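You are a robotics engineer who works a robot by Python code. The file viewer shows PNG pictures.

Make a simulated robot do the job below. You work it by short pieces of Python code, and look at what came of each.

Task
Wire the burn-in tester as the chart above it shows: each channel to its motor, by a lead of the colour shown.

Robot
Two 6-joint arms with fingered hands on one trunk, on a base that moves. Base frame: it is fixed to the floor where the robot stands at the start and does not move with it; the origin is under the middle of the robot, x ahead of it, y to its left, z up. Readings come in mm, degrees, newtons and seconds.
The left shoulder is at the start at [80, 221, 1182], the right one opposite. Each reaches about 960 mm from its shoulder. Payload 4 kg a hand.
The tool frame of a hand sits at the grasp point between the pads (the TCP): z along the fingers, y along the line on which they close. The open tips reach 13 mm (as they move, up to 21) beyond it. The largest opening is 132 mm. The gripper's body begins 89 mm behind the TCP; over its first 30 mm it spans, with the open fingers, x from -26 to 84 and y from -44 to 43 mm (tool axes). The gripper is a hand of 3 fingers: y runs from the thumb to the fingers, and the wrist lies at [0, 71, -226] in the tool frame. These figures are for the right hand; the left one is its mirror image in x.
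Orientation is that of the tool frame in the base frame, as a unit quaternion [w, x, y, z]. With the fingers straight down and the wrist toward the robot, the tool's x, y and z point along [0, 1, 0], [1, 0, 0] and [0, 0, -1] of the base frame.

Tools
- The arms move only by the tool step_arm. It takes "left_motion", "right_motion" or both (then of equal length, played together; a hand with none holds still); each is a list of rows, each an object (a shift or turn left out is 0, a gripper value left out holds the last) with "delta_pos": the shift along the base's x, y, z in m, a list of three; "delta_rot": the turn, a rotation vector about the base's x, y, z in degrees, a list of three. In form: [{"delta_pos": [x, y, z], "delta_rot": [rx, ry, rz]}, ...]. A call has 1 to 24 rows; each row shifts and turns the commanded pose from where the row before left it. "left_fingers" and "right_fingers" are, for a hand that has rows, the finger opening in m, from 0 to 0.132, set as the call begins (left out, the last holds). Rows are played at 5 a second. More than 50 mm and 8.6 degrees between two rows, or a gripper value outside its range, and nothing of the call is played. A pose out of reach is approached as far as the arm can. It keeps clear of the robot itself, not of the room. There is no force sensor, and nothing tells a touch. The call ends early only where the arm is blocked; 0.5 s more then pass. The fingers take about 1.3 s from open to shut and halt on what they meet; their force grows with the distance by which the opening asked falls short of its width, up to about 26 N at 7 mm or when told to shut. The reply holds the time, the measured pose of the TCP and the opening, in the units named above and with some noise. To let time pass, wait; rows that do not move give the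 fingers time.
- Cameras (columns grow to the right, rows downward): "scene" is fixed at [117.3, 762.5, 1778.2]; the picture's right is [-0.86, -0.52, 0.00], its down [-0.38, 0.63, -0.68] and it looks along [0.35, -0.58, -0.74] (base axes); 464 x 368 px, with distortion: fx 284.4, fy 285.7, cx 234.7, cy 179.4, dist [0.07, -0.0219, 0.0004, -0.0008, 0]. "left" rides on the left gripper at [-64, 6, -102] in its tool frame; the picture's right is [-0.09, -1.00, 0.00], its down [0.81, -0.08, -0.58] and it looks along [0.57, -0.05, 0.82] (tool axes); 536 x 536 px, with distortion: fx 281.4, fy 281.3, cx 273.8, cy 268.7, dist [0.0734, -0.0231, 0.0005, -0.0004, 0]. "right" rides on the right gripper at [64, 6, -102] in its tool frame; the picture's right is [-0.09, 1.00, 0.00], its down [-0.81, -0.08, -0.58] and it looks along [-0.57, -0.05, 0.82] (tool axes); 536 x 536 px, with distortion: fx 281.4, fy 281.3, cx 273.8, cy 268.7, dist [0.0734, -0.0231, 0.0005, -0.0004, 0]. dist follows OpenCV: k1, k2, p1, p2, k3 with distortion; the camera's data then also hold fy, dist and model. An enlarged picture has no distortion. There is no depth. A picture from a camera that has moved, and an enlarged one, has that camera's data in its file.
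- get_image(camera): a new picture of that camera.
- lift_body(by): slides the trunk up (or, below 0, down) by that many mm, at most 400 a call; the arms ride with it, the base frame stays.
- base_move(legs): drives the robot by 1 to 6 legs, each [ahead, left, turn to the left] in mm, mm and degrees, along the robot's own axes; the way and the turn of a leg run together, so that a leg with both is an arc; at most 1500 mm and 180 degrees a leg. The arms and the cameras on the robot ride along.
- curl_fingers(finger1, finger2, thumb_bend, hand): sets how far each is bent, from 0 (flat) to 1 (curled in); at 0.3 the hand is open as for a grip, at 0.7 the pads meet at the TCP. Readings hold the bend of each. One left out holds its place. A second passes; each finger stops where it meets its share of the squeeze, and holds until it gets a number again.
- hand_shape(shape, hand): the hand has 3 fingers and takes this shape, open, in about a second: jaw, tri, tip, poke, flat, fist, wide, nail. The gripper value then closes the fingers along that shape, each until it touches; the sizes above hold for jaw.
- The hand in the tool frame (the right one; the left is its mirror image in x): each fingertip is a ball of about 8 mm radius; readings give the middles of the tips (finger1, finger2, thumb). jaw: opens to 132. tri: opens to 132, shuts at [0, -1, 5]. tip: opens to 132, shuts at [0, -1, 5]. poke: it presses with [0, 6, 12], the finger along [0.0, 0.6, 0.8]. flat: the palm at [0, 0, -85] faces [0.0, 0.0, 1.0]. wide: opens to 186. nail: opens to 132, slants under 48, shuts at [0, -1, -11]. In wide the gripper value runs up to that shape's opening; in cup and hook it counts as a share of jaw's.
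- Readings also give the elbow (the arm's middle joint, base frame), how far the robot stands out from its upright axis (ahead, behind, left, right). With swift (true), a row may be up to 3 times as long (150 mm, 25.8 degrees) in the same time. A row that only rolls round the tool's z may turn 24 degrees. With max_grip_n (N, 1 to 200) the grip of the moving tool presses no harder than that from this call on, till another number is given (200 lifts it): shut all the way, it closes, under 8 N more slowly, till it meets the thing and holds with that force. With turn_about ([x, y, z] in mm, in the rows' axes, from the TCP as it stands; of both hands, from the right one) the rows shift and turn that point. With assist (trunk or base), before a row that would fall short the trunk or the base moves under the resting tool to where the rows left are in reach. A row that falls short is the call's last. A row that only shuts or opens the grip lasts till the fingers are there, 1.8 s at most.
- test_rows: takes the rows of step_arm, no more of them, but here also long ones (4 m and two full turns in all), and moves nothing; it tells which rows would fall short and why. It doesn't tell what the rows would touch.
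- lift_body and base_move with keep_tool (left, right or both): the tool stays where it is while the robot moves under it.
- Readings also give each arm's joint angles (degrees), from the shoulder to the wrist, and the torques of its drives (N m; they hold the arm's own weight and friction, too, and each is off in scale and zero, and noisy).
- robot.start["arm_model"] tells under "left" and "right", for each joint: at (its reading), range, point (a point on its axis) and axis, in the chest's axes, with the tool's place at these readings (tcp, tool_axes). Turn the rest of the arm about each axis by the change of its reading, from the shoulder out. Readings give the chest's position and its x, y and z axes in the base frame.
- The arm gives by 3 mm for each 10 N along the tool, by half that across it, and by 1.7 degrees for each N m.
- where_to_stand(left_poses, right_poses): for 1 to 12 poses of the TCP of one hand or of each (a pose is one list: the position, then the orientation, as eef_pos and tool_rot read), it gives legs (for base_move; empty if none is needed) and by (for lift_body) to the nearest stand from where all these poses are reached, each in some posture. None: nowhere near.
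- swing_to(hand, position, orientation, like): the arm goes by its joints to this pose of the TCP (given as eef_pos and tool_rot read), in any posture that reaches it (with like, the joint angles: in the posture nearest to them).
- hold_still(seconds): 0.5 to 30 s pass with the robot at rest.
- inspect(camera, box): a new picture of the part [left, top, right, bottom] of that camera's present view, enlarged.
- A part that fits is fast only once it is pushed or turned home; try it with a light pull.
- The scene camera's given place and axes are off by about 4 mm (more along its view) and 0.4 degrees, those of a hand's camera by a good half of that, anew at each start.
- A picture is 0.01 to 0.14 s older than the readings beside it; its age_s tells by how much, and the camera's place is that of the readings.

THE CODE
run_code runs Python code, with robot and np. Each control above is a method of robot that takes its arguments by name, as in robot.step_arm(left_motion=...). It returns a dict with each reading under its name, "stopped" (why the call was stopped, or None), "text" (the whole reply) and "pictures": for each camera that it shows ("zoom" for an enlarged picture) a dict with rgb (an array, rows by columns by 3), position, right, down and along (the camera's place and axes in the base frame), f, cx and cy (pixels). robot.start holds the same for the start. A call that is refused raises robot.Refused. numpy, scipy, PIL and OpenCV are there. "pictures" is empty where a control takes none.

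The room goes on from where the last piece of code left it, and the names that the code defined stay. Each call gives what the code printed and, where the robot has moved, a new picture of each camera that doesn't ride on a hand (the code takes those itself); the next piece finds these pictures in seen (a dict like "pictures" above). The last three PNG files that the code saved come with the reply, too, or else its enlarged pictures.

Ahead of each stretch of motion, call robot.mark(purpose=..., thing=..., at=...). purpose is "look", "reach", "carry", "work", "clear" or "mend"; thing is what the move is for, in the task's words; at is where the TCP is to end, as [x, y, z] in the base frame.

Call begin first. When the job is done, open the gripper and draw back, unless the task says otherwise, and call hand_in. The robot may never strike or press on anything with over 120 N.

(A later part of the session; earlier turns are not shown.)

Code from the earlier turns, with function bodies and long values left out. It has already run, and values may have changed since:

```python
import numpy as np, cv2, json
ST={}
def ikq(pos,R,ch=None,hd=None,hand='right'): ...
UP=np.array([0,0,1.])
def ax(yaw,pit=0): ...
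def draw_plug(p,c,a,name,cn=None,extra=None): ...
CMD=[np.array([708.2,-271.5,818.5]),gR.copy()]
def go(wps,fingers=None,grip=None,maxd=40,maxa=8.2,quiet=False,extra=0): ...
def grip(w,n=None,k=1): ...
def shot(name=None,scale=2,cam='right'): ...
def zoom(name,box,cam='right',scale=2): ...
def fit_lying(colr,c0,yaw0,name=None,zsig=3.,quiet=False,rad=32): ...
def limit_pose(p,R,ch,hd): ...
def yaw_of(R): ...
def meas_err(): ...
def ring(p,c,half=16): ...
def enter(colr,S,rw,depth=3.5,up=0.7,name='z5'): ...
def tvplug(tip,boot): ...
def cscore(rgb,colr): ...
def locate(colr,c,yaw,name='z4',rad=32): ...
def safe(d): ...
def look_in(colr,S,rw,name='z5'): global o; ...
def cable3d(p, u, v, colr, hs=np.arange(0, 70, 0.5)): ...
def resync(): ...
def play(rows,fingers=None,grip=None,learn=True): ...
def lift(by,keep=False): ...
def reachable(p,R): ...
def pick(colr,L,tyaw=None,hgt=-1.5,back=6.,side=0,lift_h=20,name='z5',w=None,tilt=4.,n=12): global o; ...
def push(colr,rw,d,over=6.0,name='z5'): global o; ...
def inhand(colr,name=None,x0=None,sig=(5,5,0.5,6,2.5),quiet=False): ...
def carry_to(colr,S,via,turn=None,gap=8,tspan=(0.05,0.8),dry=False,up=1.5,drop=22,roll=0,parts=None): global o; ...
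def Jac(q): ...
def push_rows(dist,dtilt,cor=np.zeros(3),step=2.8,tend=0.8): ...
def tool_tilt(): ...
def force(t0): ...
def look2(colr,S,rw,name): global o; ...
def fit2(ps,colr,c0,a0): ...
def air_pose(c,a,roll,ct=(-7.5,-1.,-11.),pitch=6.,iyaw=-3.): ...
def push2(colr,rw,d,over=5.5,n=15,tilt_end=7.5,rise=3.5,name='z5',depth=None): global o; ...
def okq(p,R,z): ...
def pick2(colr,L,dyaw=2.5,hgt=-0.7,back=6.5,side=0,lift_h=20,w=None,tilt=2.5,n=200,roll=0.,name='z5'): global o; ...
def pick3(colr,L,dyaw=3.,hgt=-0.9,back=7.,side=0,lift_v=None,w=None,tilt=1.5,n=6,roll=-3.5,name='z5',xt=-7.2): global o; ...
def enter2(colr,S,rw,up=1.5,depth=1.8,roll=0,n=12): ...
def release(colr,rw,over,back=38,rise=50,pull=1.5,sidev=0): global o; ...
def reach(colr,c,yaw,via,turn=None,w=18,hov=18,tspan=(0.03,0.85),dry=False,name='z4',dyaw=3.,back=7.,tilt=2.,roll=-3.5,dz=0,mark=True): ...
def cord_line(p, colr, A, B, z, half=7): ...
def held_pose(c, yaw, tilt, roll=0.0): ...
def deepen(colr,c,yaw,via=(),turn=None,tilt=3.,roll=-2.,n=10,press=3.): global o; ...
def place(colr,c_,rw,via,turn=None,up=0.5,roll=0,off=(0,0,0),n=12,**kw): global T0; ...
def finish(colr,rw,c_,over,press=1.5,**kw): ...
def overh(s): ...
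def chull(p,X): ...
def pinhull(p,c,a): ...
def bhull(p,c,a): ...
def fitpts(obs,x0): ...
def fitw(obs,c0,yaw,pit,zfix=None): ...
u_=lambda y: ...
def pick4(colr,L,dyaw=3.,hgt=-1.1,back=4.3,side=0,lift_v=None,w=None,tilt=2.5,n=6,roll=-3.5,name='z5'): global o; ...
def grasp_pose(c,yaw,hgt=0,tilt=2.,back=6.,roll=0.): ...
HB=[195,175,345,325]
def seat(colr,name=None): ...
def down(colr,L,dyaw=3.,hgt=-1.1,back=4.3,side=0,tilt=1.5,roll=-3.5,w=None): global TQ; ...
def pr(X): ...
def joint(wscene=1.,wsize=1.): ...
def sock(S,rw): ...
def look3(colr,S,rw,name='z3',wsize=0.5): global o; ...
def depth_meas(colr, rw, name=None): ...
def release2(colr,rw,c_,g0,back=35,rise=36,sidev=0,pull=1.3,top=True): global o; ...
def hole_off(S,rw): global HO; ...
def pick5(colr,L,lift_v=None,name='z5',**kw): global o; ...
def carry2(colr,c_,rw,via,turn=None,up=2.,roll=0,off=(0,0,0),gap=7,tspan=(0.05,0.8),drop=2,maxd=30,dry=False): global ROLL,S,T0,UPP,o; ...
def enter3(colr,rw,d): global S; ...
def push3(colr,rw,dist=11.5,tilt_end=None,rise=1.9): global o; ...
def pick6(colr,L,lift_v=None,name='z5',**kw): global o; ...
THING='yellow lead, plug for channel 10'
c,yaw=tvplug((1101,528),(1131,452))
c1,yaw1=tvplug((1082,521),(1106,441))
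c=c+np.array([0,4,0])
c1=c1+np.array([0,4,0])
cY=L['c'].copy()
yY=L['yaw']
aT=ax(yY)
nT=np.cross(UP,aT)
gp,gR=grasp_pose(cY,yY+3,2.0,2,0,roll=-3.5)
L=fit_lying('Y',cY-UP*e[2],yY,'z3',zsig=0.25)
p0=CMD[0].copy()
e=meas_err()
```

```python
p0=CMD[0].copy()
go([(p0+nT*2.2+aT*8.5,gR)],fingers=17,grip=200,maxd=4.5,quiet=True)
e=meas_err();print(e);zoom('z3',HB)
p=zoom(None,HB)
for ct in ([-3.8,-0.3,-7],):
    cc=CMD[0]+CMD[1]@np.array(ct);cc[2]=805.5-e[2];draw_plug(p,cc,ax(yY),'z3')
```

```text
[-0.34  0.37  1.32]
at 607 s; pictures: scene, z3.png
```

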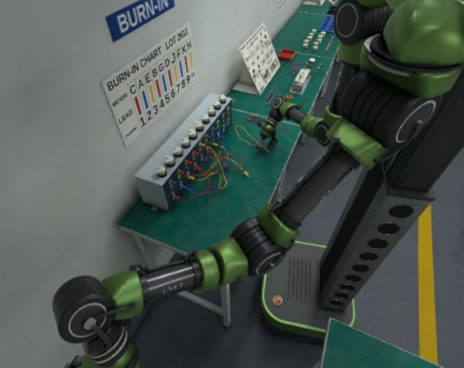

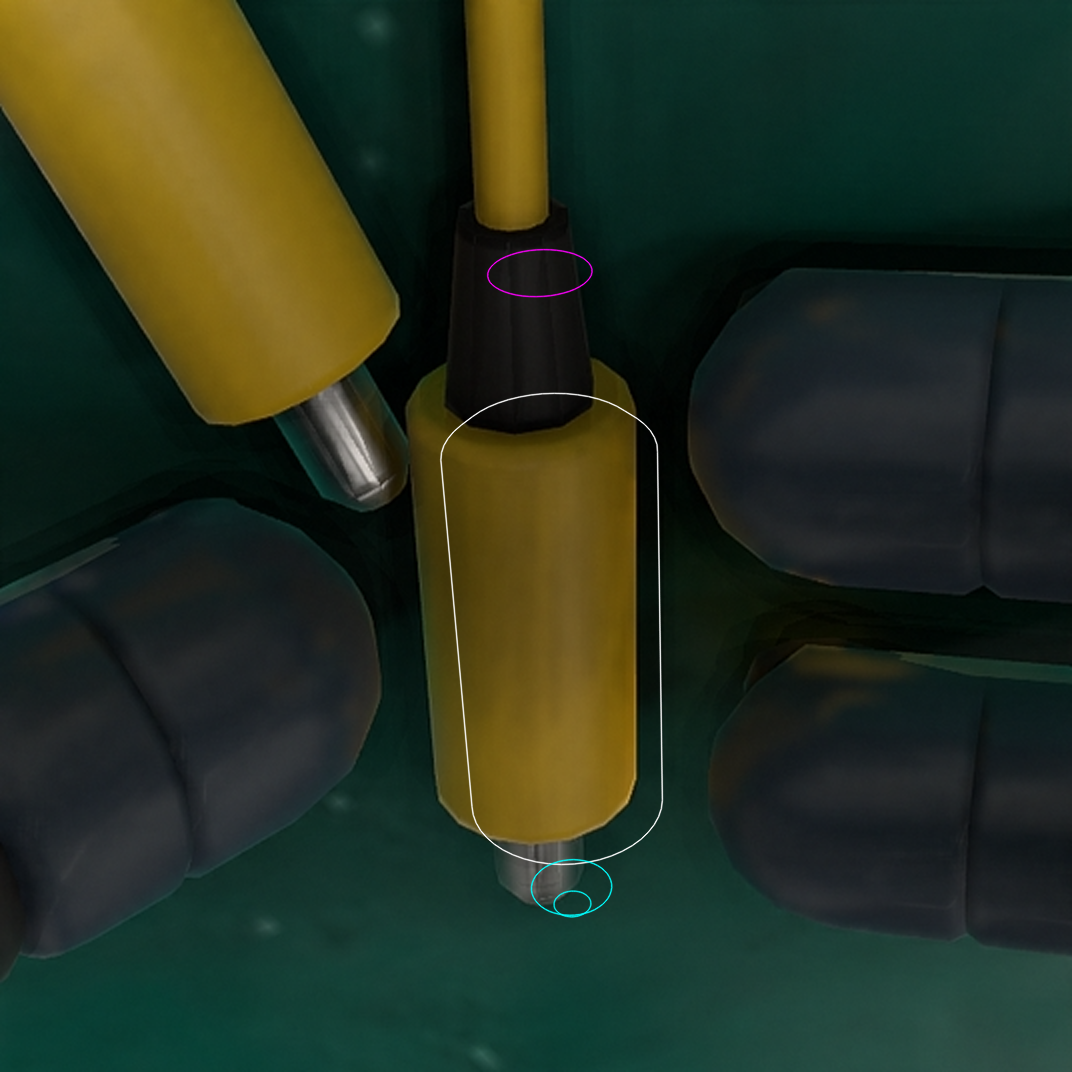

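```python
cc=CMD[0]+CMD[1]@np.array([-1.5,-1.8,-7]);cc[2]=805.5-0.5
L=fit_lying('Y',cc,yY,'z4',zsig=0.25,rad=26)
assert L['inl']>0.45 and np.linalg.norm(L['c']-cc)<3
cY=L['c'].copy();cY[2]=805.5
gp,gR=grasp_pose(cY,L['yaw']+4,-1.3,2,3.3,roll=-3.5);TQ=list(ST['right_joint torques']);print(gp-CMD[0])
go([(gp+UP*2.5,gR),(gp,gR)],maxd=4,quiet=True);e=meas_err();print('down z %.1f'%(CMD[0][2]+e[2]),e);force(TQ)
grip(0,200);s=seat('Y','z3');print(meas_err())
if s[1]-s[0]>88 and s[3]<528:
    robot.mark(purpose='carry',thing=THING,at=(CMD[0]+UP*14).tolist())
    go([(CMD[0]+UP*5+nT*1,CMD[1]),(CMD[0]+UP*14+nT*4+aT*2,CMD[1])],maxd=6,quiet=True);s=seat('Y')
o=inhand('Y','z5',x0=[-3.5,-1,-9,-6,0])
```

```text
lying [ 554.5  -257.36  805.07] yaw 155.9 dr 0.25 inl 0.75 n 296 in tool [-0.46 -1.44 -5.78]
[ 3.04  0.26 -3.3 ]
down z 798.3 [-0.17  0.36  2.37]
force fwd 5.2 along 2.8 up -8.6, moment about left 0.86
t 608.9 w 8.8 [[11.4, 13.2, -11.3], [-11.6, 11.2, -11.2], [0.4, -12.8, -12.3]] meas-cmd [0.21 0.2  2.7 ]
seat: thumb 473.5 finger 615.7 gap 142.2 | front 903.3 junction 499.3 length 404.0 w 8.8
[0.13 0.31 2.16]
seat: thumb 514.1 finger 601.4 gap 87.3 | front 901.1 junction 500.1 length 400.9 w 6.4
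in hand [-2.93 -0.7  -9.06 -7.44  2.14] tip [-24.72  -3.54  -8.24] inl 0.74 n 118
at 610 s; pictures: scene, z4.png, z3.png, z5.png
```

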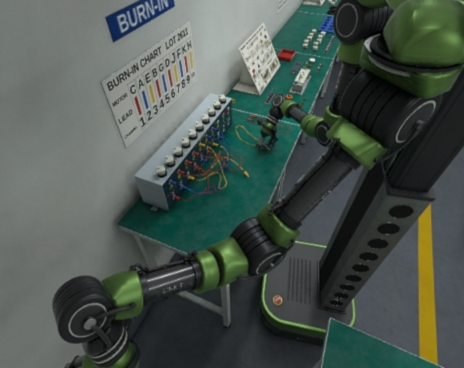

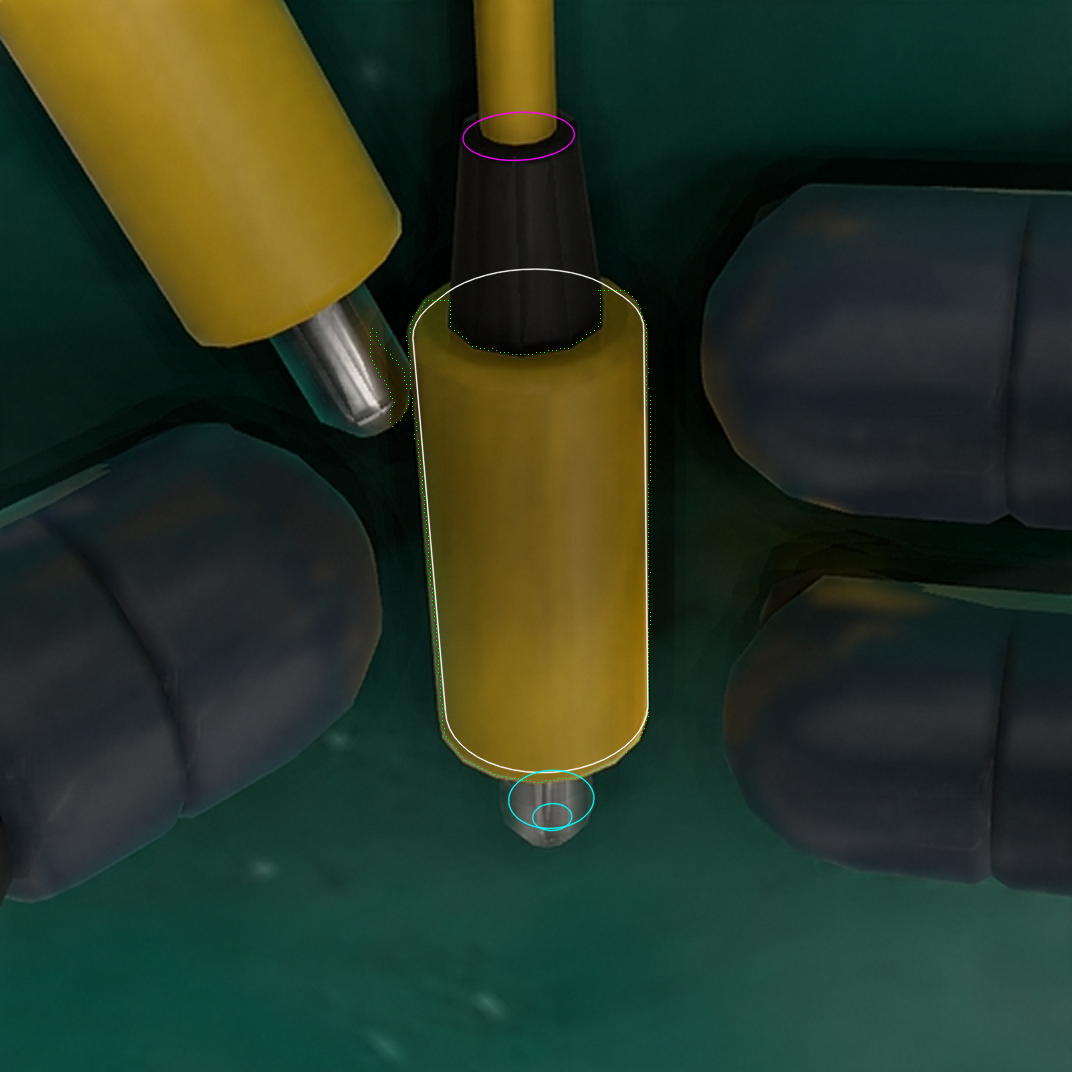

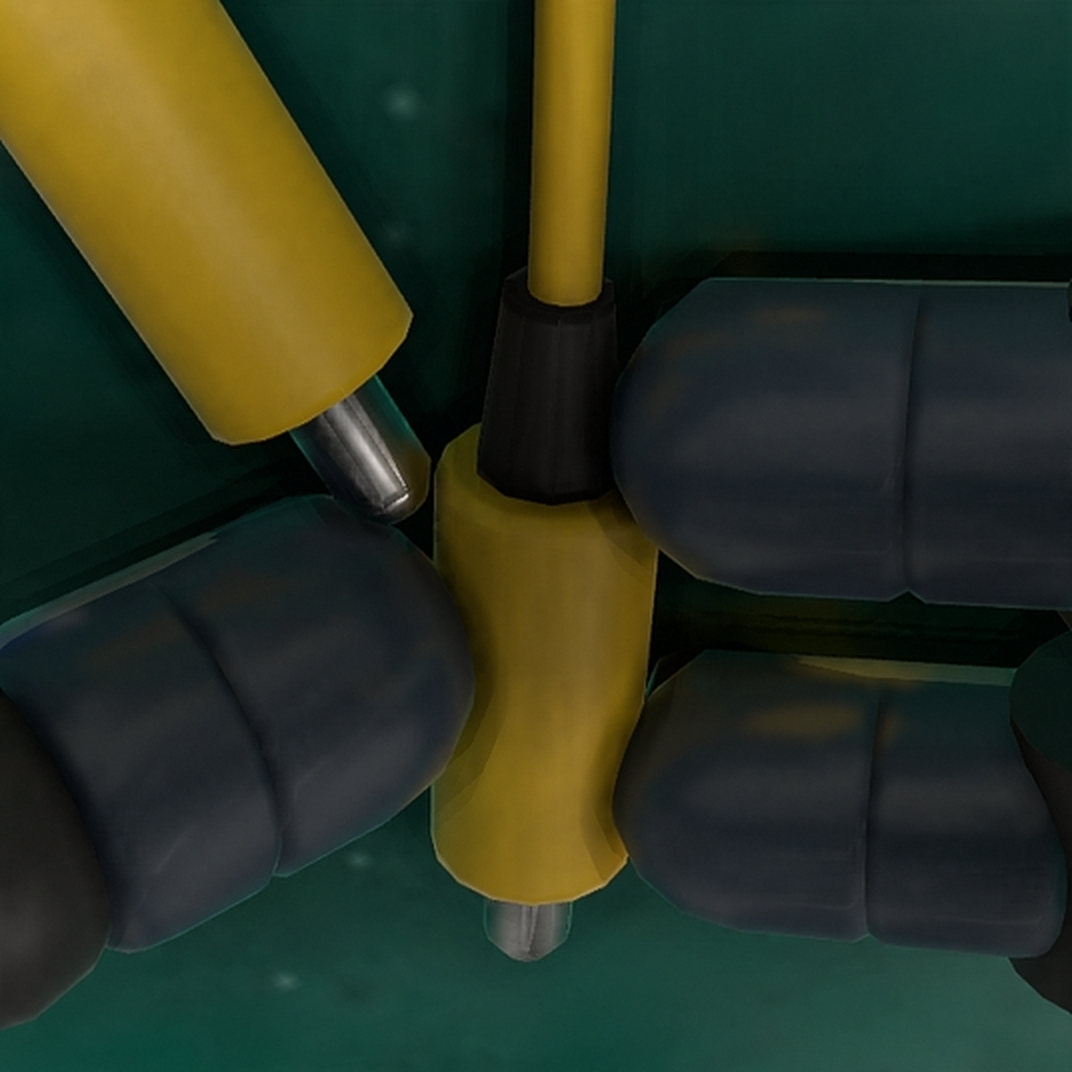

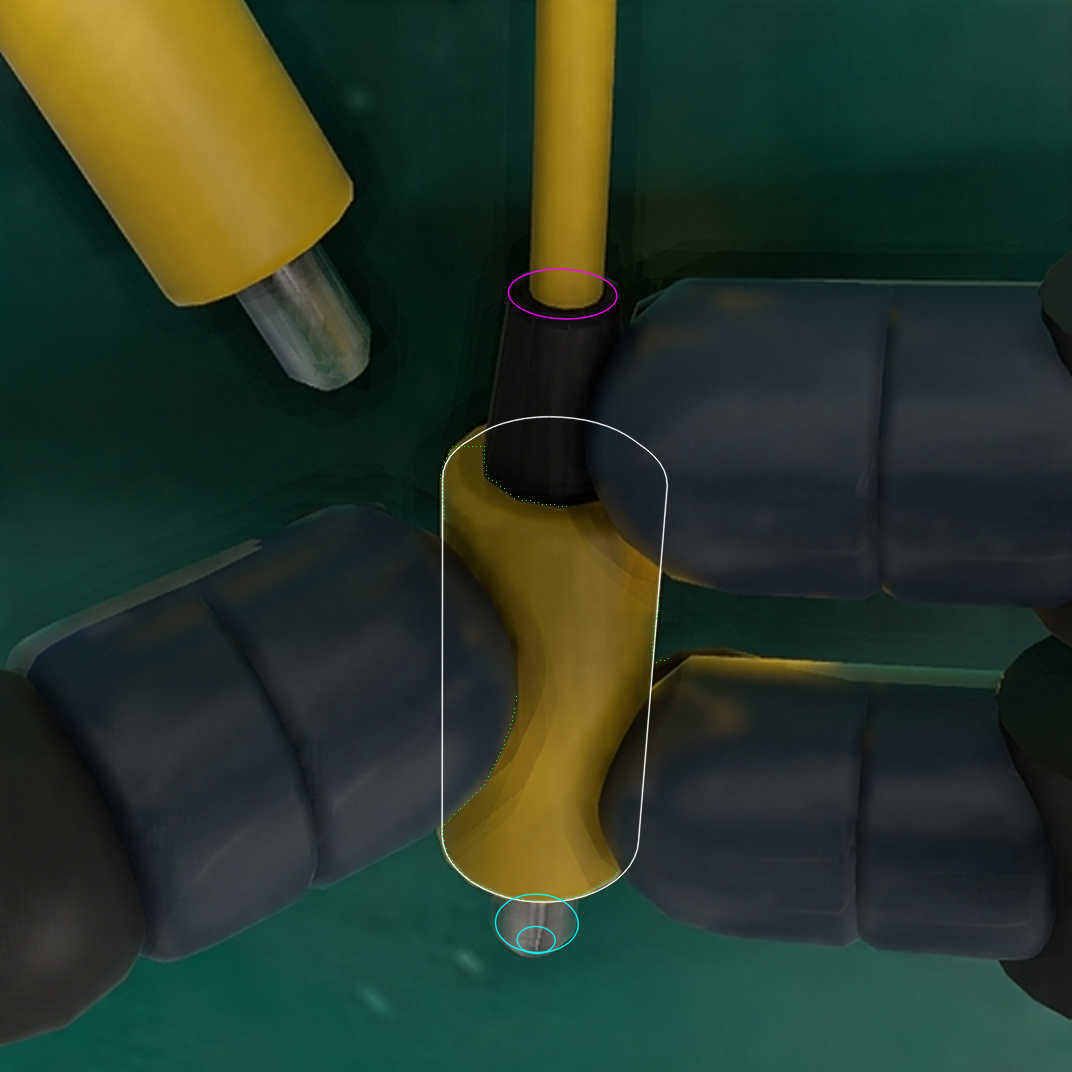

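```python
via=[np.array([545,-290,848.]),np.array([580,-340,862.]),np.array([655,-345,858.])]
ps=carry2('Y',10,0,via,turn=215,up=2.,roll=0,off=(1.8,-0.5,0),drop=3,tspan=(0.03,0.86),dry=True)
d=carry2('Y',10,0,via,turn=215,up=2.,roll=0,off=(1.8,-0.5,0),drop=3,tspan=(0.03,0.86));shot('r1')
```

```text
plan: turn 215, margin 5 jump 4, most lean 25, end off 0.0, clearance 9, lowest 811 [  29.   15.   69.  -38.  -67. -102.]
plan: turn 215, margin 5 jump 4, most lean 25, end off 0.0, clearance 9, lowest 811 [  29.   15.   69.  -38.  -67. -102.]
in hand [-2.87 -0.92 -8.98 -7.88  3.4 ] tip [-24.62  -3.93  -7.68] inl 0.71 n 123
t 617.9 rows 33 [ 777.63 -308.41  831.38] err [ 0.88  0.52 -1.19] [  28.   16.   68.  -38.  -66. -102.]
seat: thumb 503.8 finger 594.2 gap 90.4 | front 890.5 junction 503.4 length 387.1 w 5.0
hole offset [-0.21 -0.41] r 3.42 ring 9.25 True
hand [-2.56 -1.06 -8.98 -7.01  4.62] | socket by size fwd -0.11 n 512 | tip rel socket: fwd -7.18 along -0.67 up -0.22 axis yaw/pitch 8.0 -0.5
at 618 s; pictures: scene, z2.png, r1.png
```

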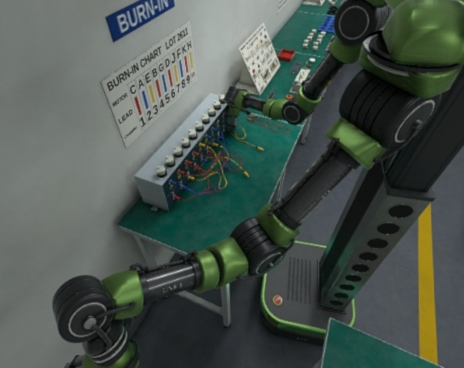

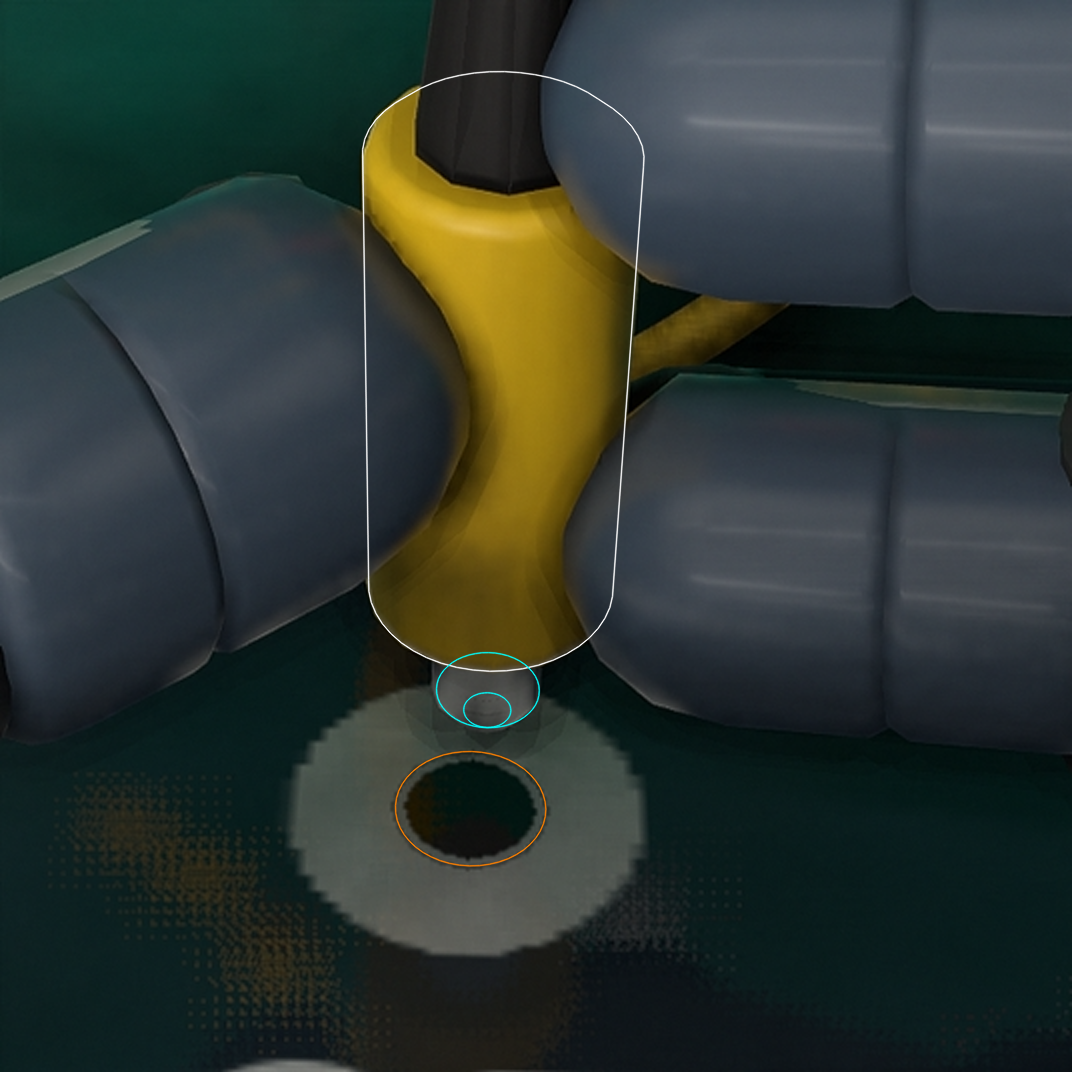

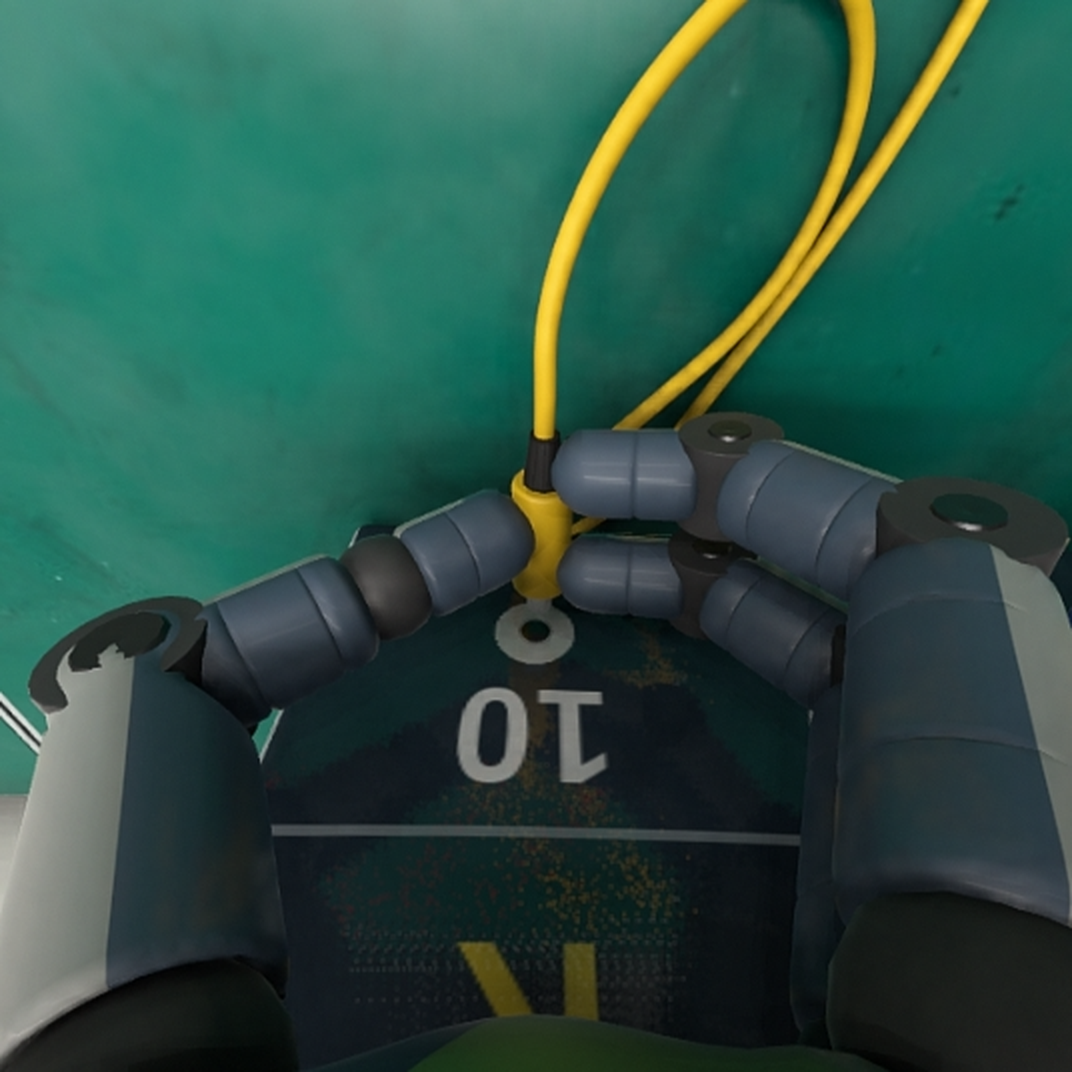

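```python
UPP=1.5;s=enter3('Y',0,d)
```

```text
hand [-2.29 -1.28 -9.04 -6.85  5.51] | socket by size fwd 0.30 n 401 | tip rel socket: fwd -2.39 along 0.23 up -0.27 axis yaw/pitch 7.8 0.6
seat: thumb 494.7 finger 594.5 gap 99.7 | front 893.9 junction 496.7 length 397.2 w 4.9
force fwd 5.8 along -0.4 up -1.6, moment about left 0.53
at 620 s; pictures: scene, z3.png, z4.png
```

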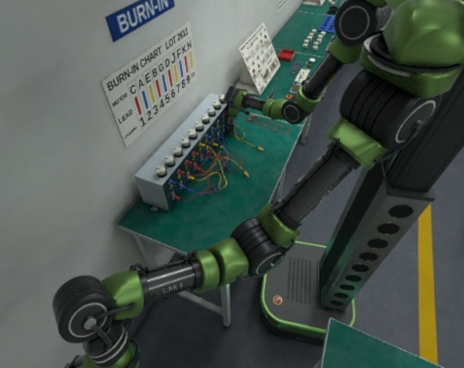

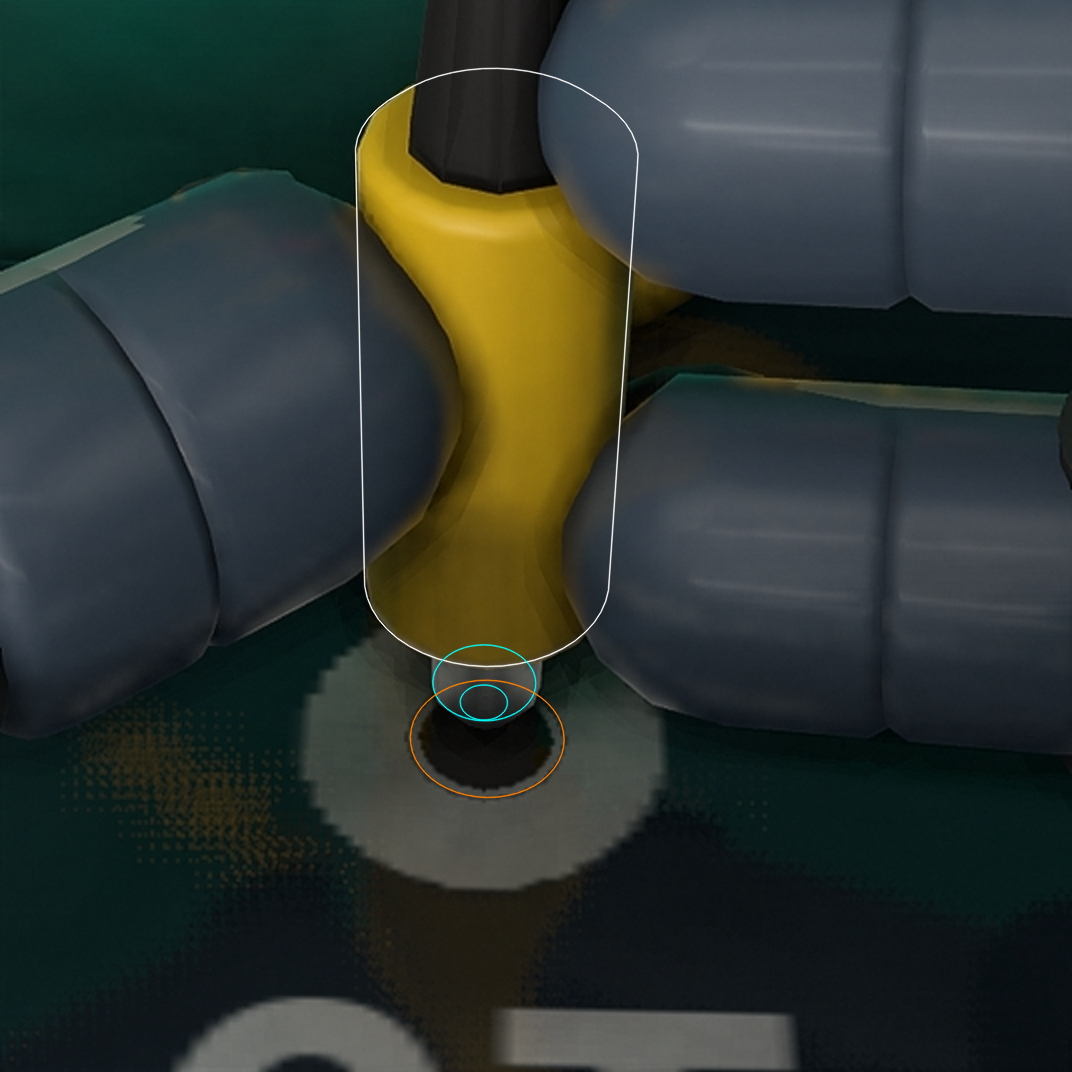

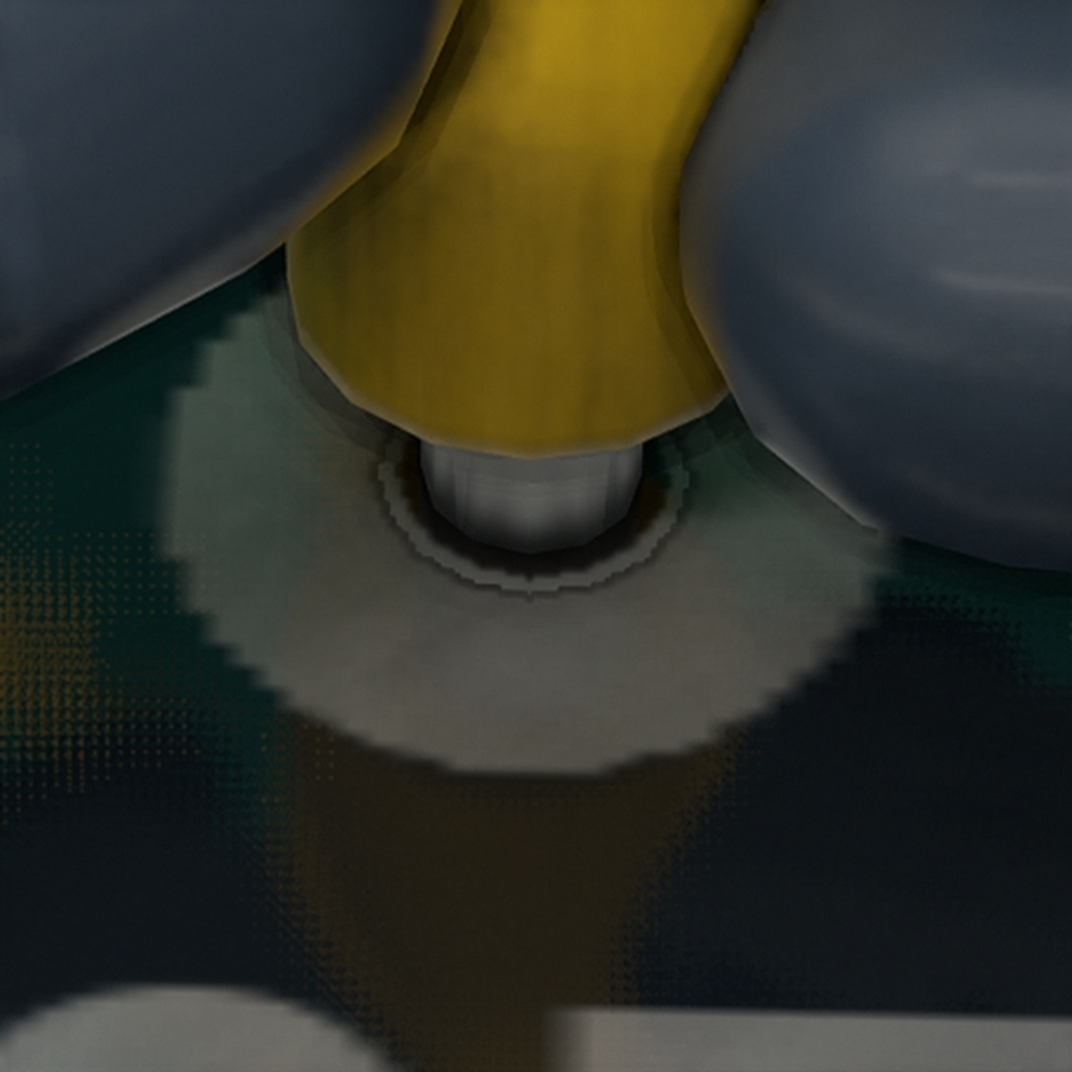

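```python
print(tool_tilt());g=push3('Y',0,dist=12)
```

```text
6.117949197774891
lag 5.7
force fwd 15.3 along -2.1 up 0.4, moment about left 0.22
seat: thumb 496.2 finger 597.1 gap 100.9 | front 877.8 junction 497.0 length 380.8 w 5.0
in hand [-1.8  -1.03 -9.   -6.29  6.04] tip [-23.55  -3.43  -6.68] inl 0.79 n 117
gap 0.45 (edge -0.40, contrast 3.89)
at 621 s; pictures: scene, z5.png
```

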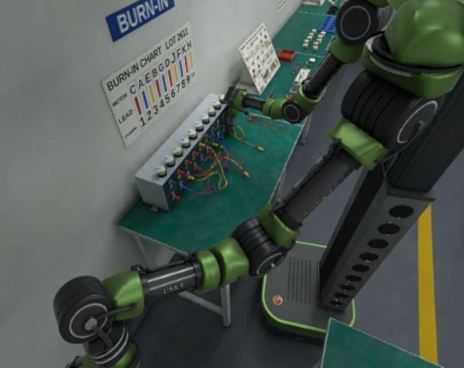

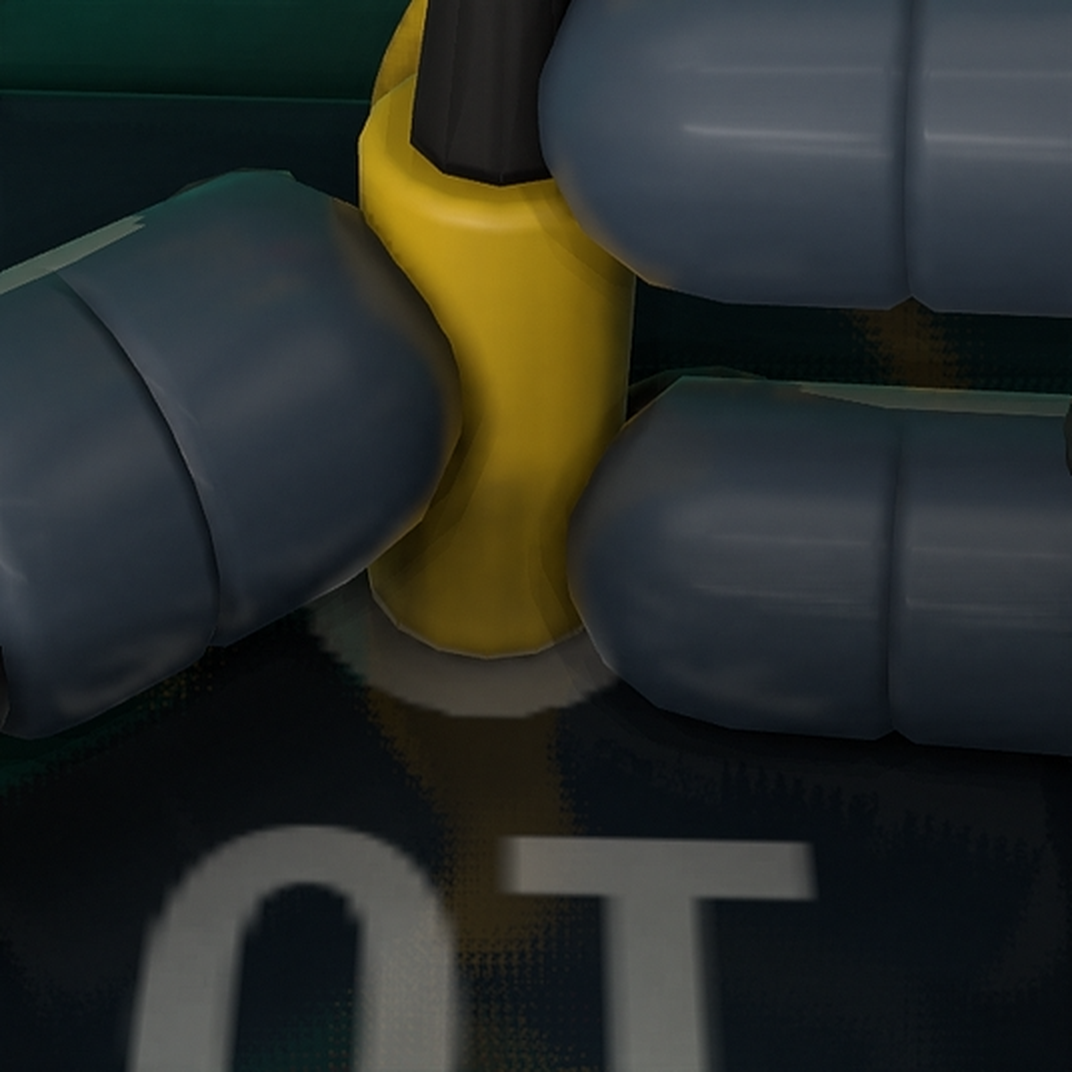

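```python
release2('Y',0,10,g,back=32,rise=38,sidev=15,pull=1.3);shot('r1')
```

```text
force fwd -4.6 along -1.5 up 4.9, moment about left -1.27
gap 0.20 (edge -0.15, contrast 3.81)
t 623.9 cmd [ 762.87 -325.51  871.11] meas-cmd [ 0.73 -0.19 -1.11] [-0.13 -0.56  0.71] w 21.3
at 624 s; pictures: scene, z5.png, top.png, r1.png
```

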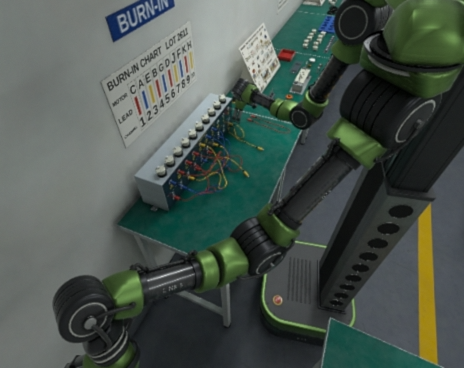

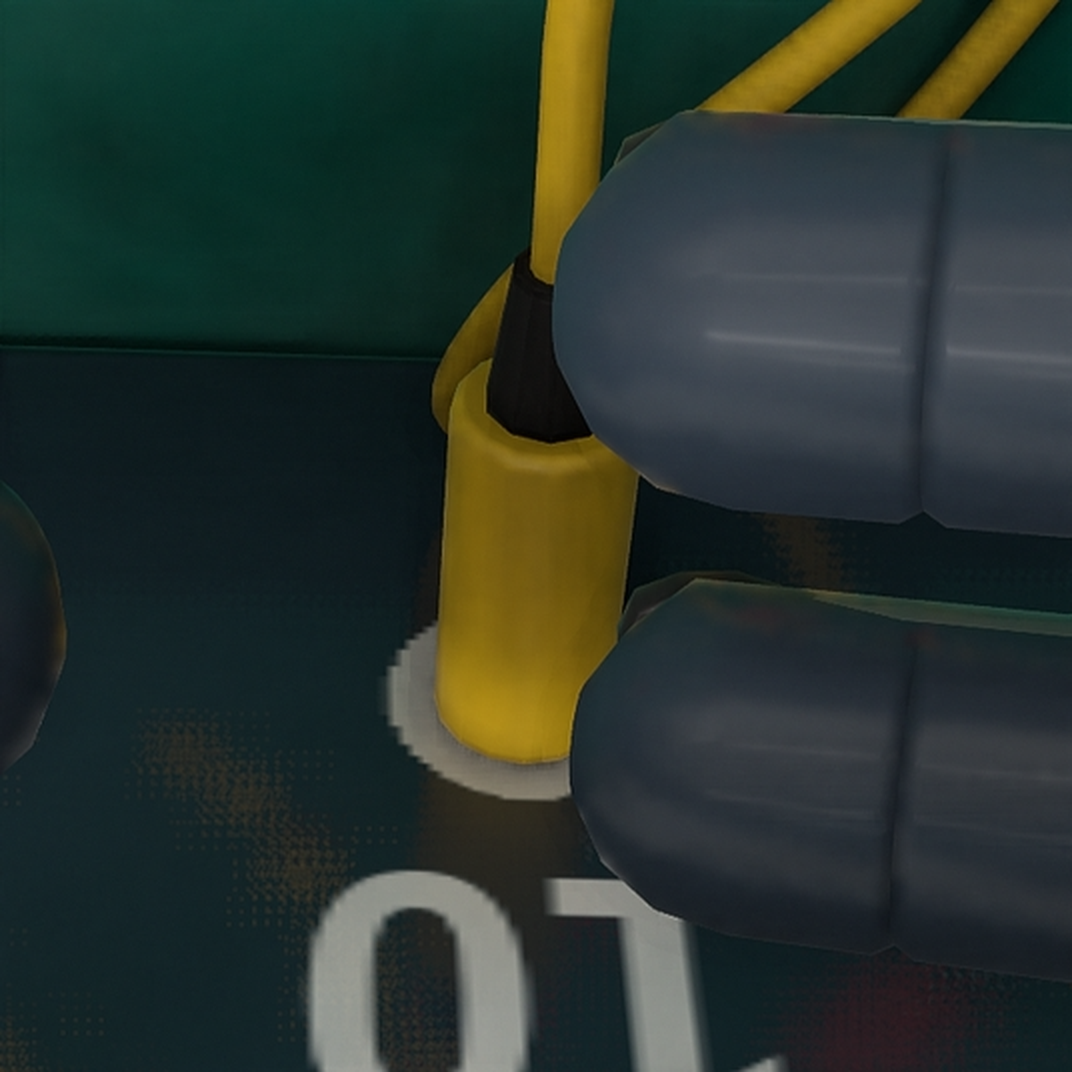

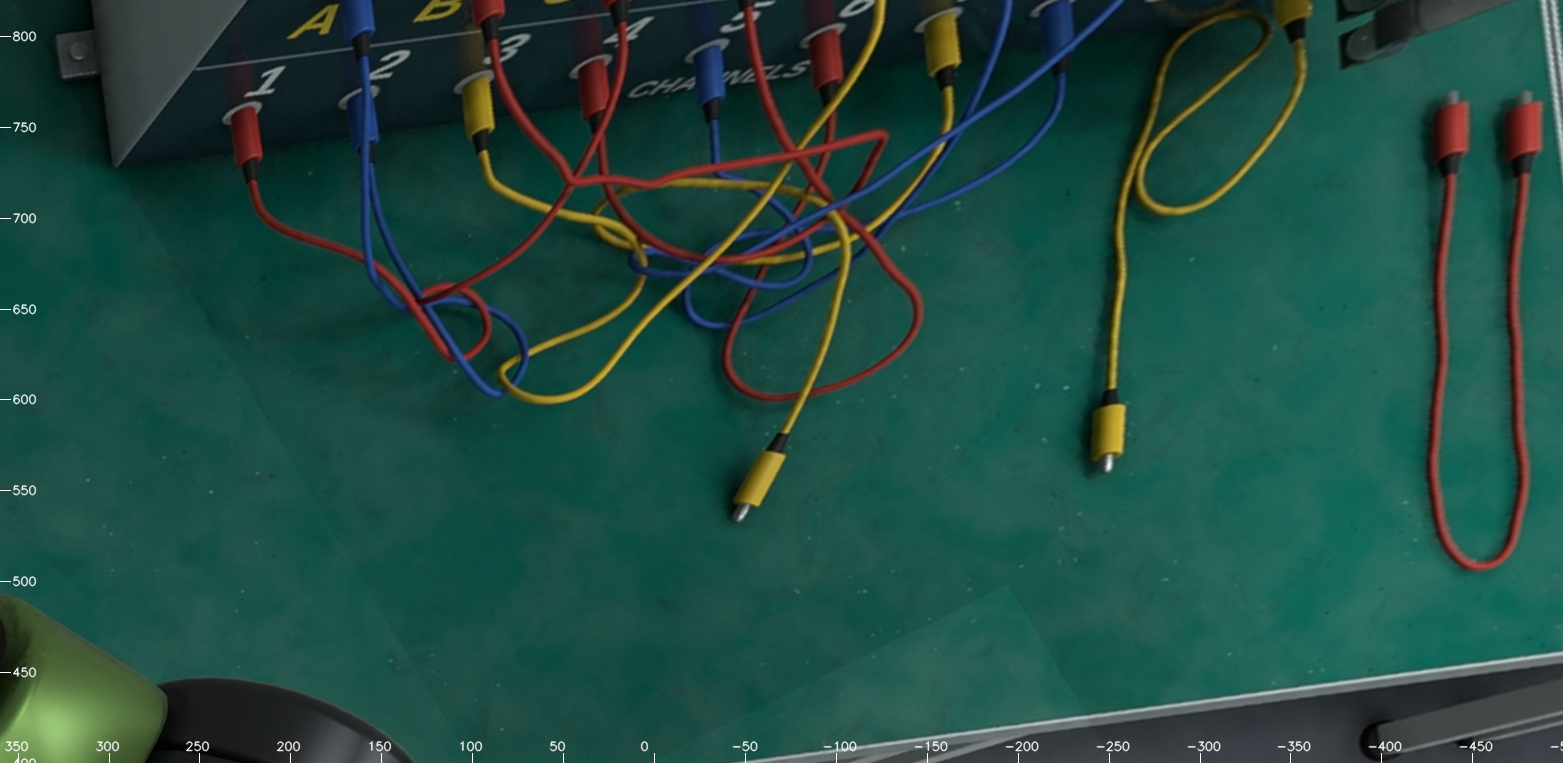

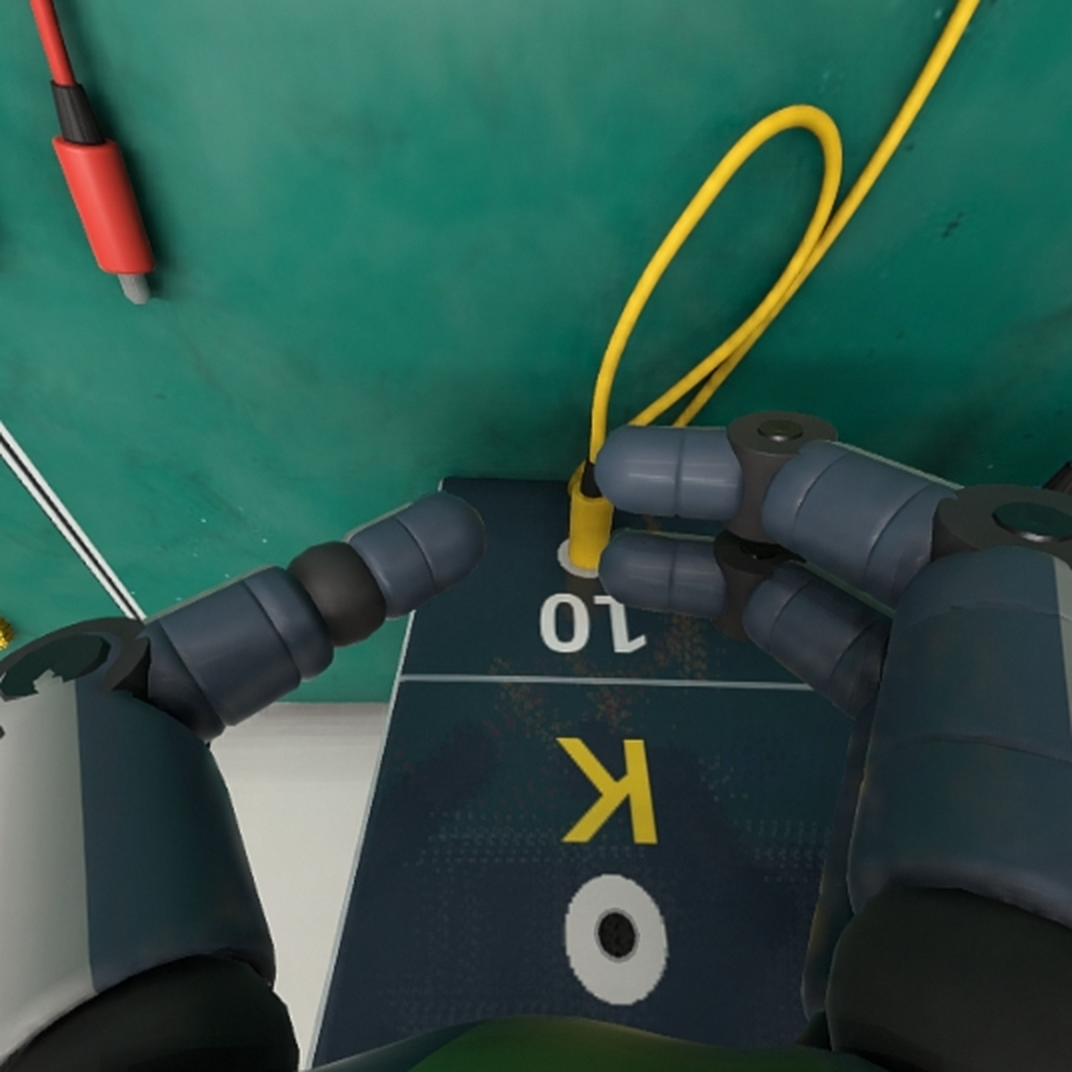

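```python
THING='red lead, plug for channel 9'
c,yaw=tvplug((1454,91),(1450,174));print(c,yaw)
c=c+np.array([-2,4,0])
L=reach('R',c,yaw,[np.array([748,-395,868.])],dyaw=3.,tilt=2.,back=3.8,tspan=(0.05,0.85),w=16,hov=20);shot('r1')
LB=locate('R',c+[0,-40,0],yaw,'z3')
```

```text
[ 747.62 -438.62  805.5 ] -2.7591076586201826
plan: turn -14, margin 44 jump 1, most lean 8, end off 0.0, clearance 18, lowest 819 [ 41.  20.  58. -44. -66. -96.]
t 626.0 rows 4 cmd [ 742.11 -434.85  817.2 ] meas-cmd [ 1.19  0.25 -0.8 ] [-0.07 -0.38  0.74] w 16.1 [ 41.  20.  58. -44. -65. -96.]
lying [ 745.74 -433.48  806.13] yaw -0.2 dr 0.11 inl 0.78 n 215 in tool [-3.24  2.03 11.09]
[ 1.27  0.53 -0.6 ]
lying [ 735.49 -474.36  806.12] yaw 0.2 dr 0.27 inl 0.55 n 127 in tool [  7.26 -38.74  13.23]
at 626 s; pictures: scene, z4.png, r1.png, z3.png
```

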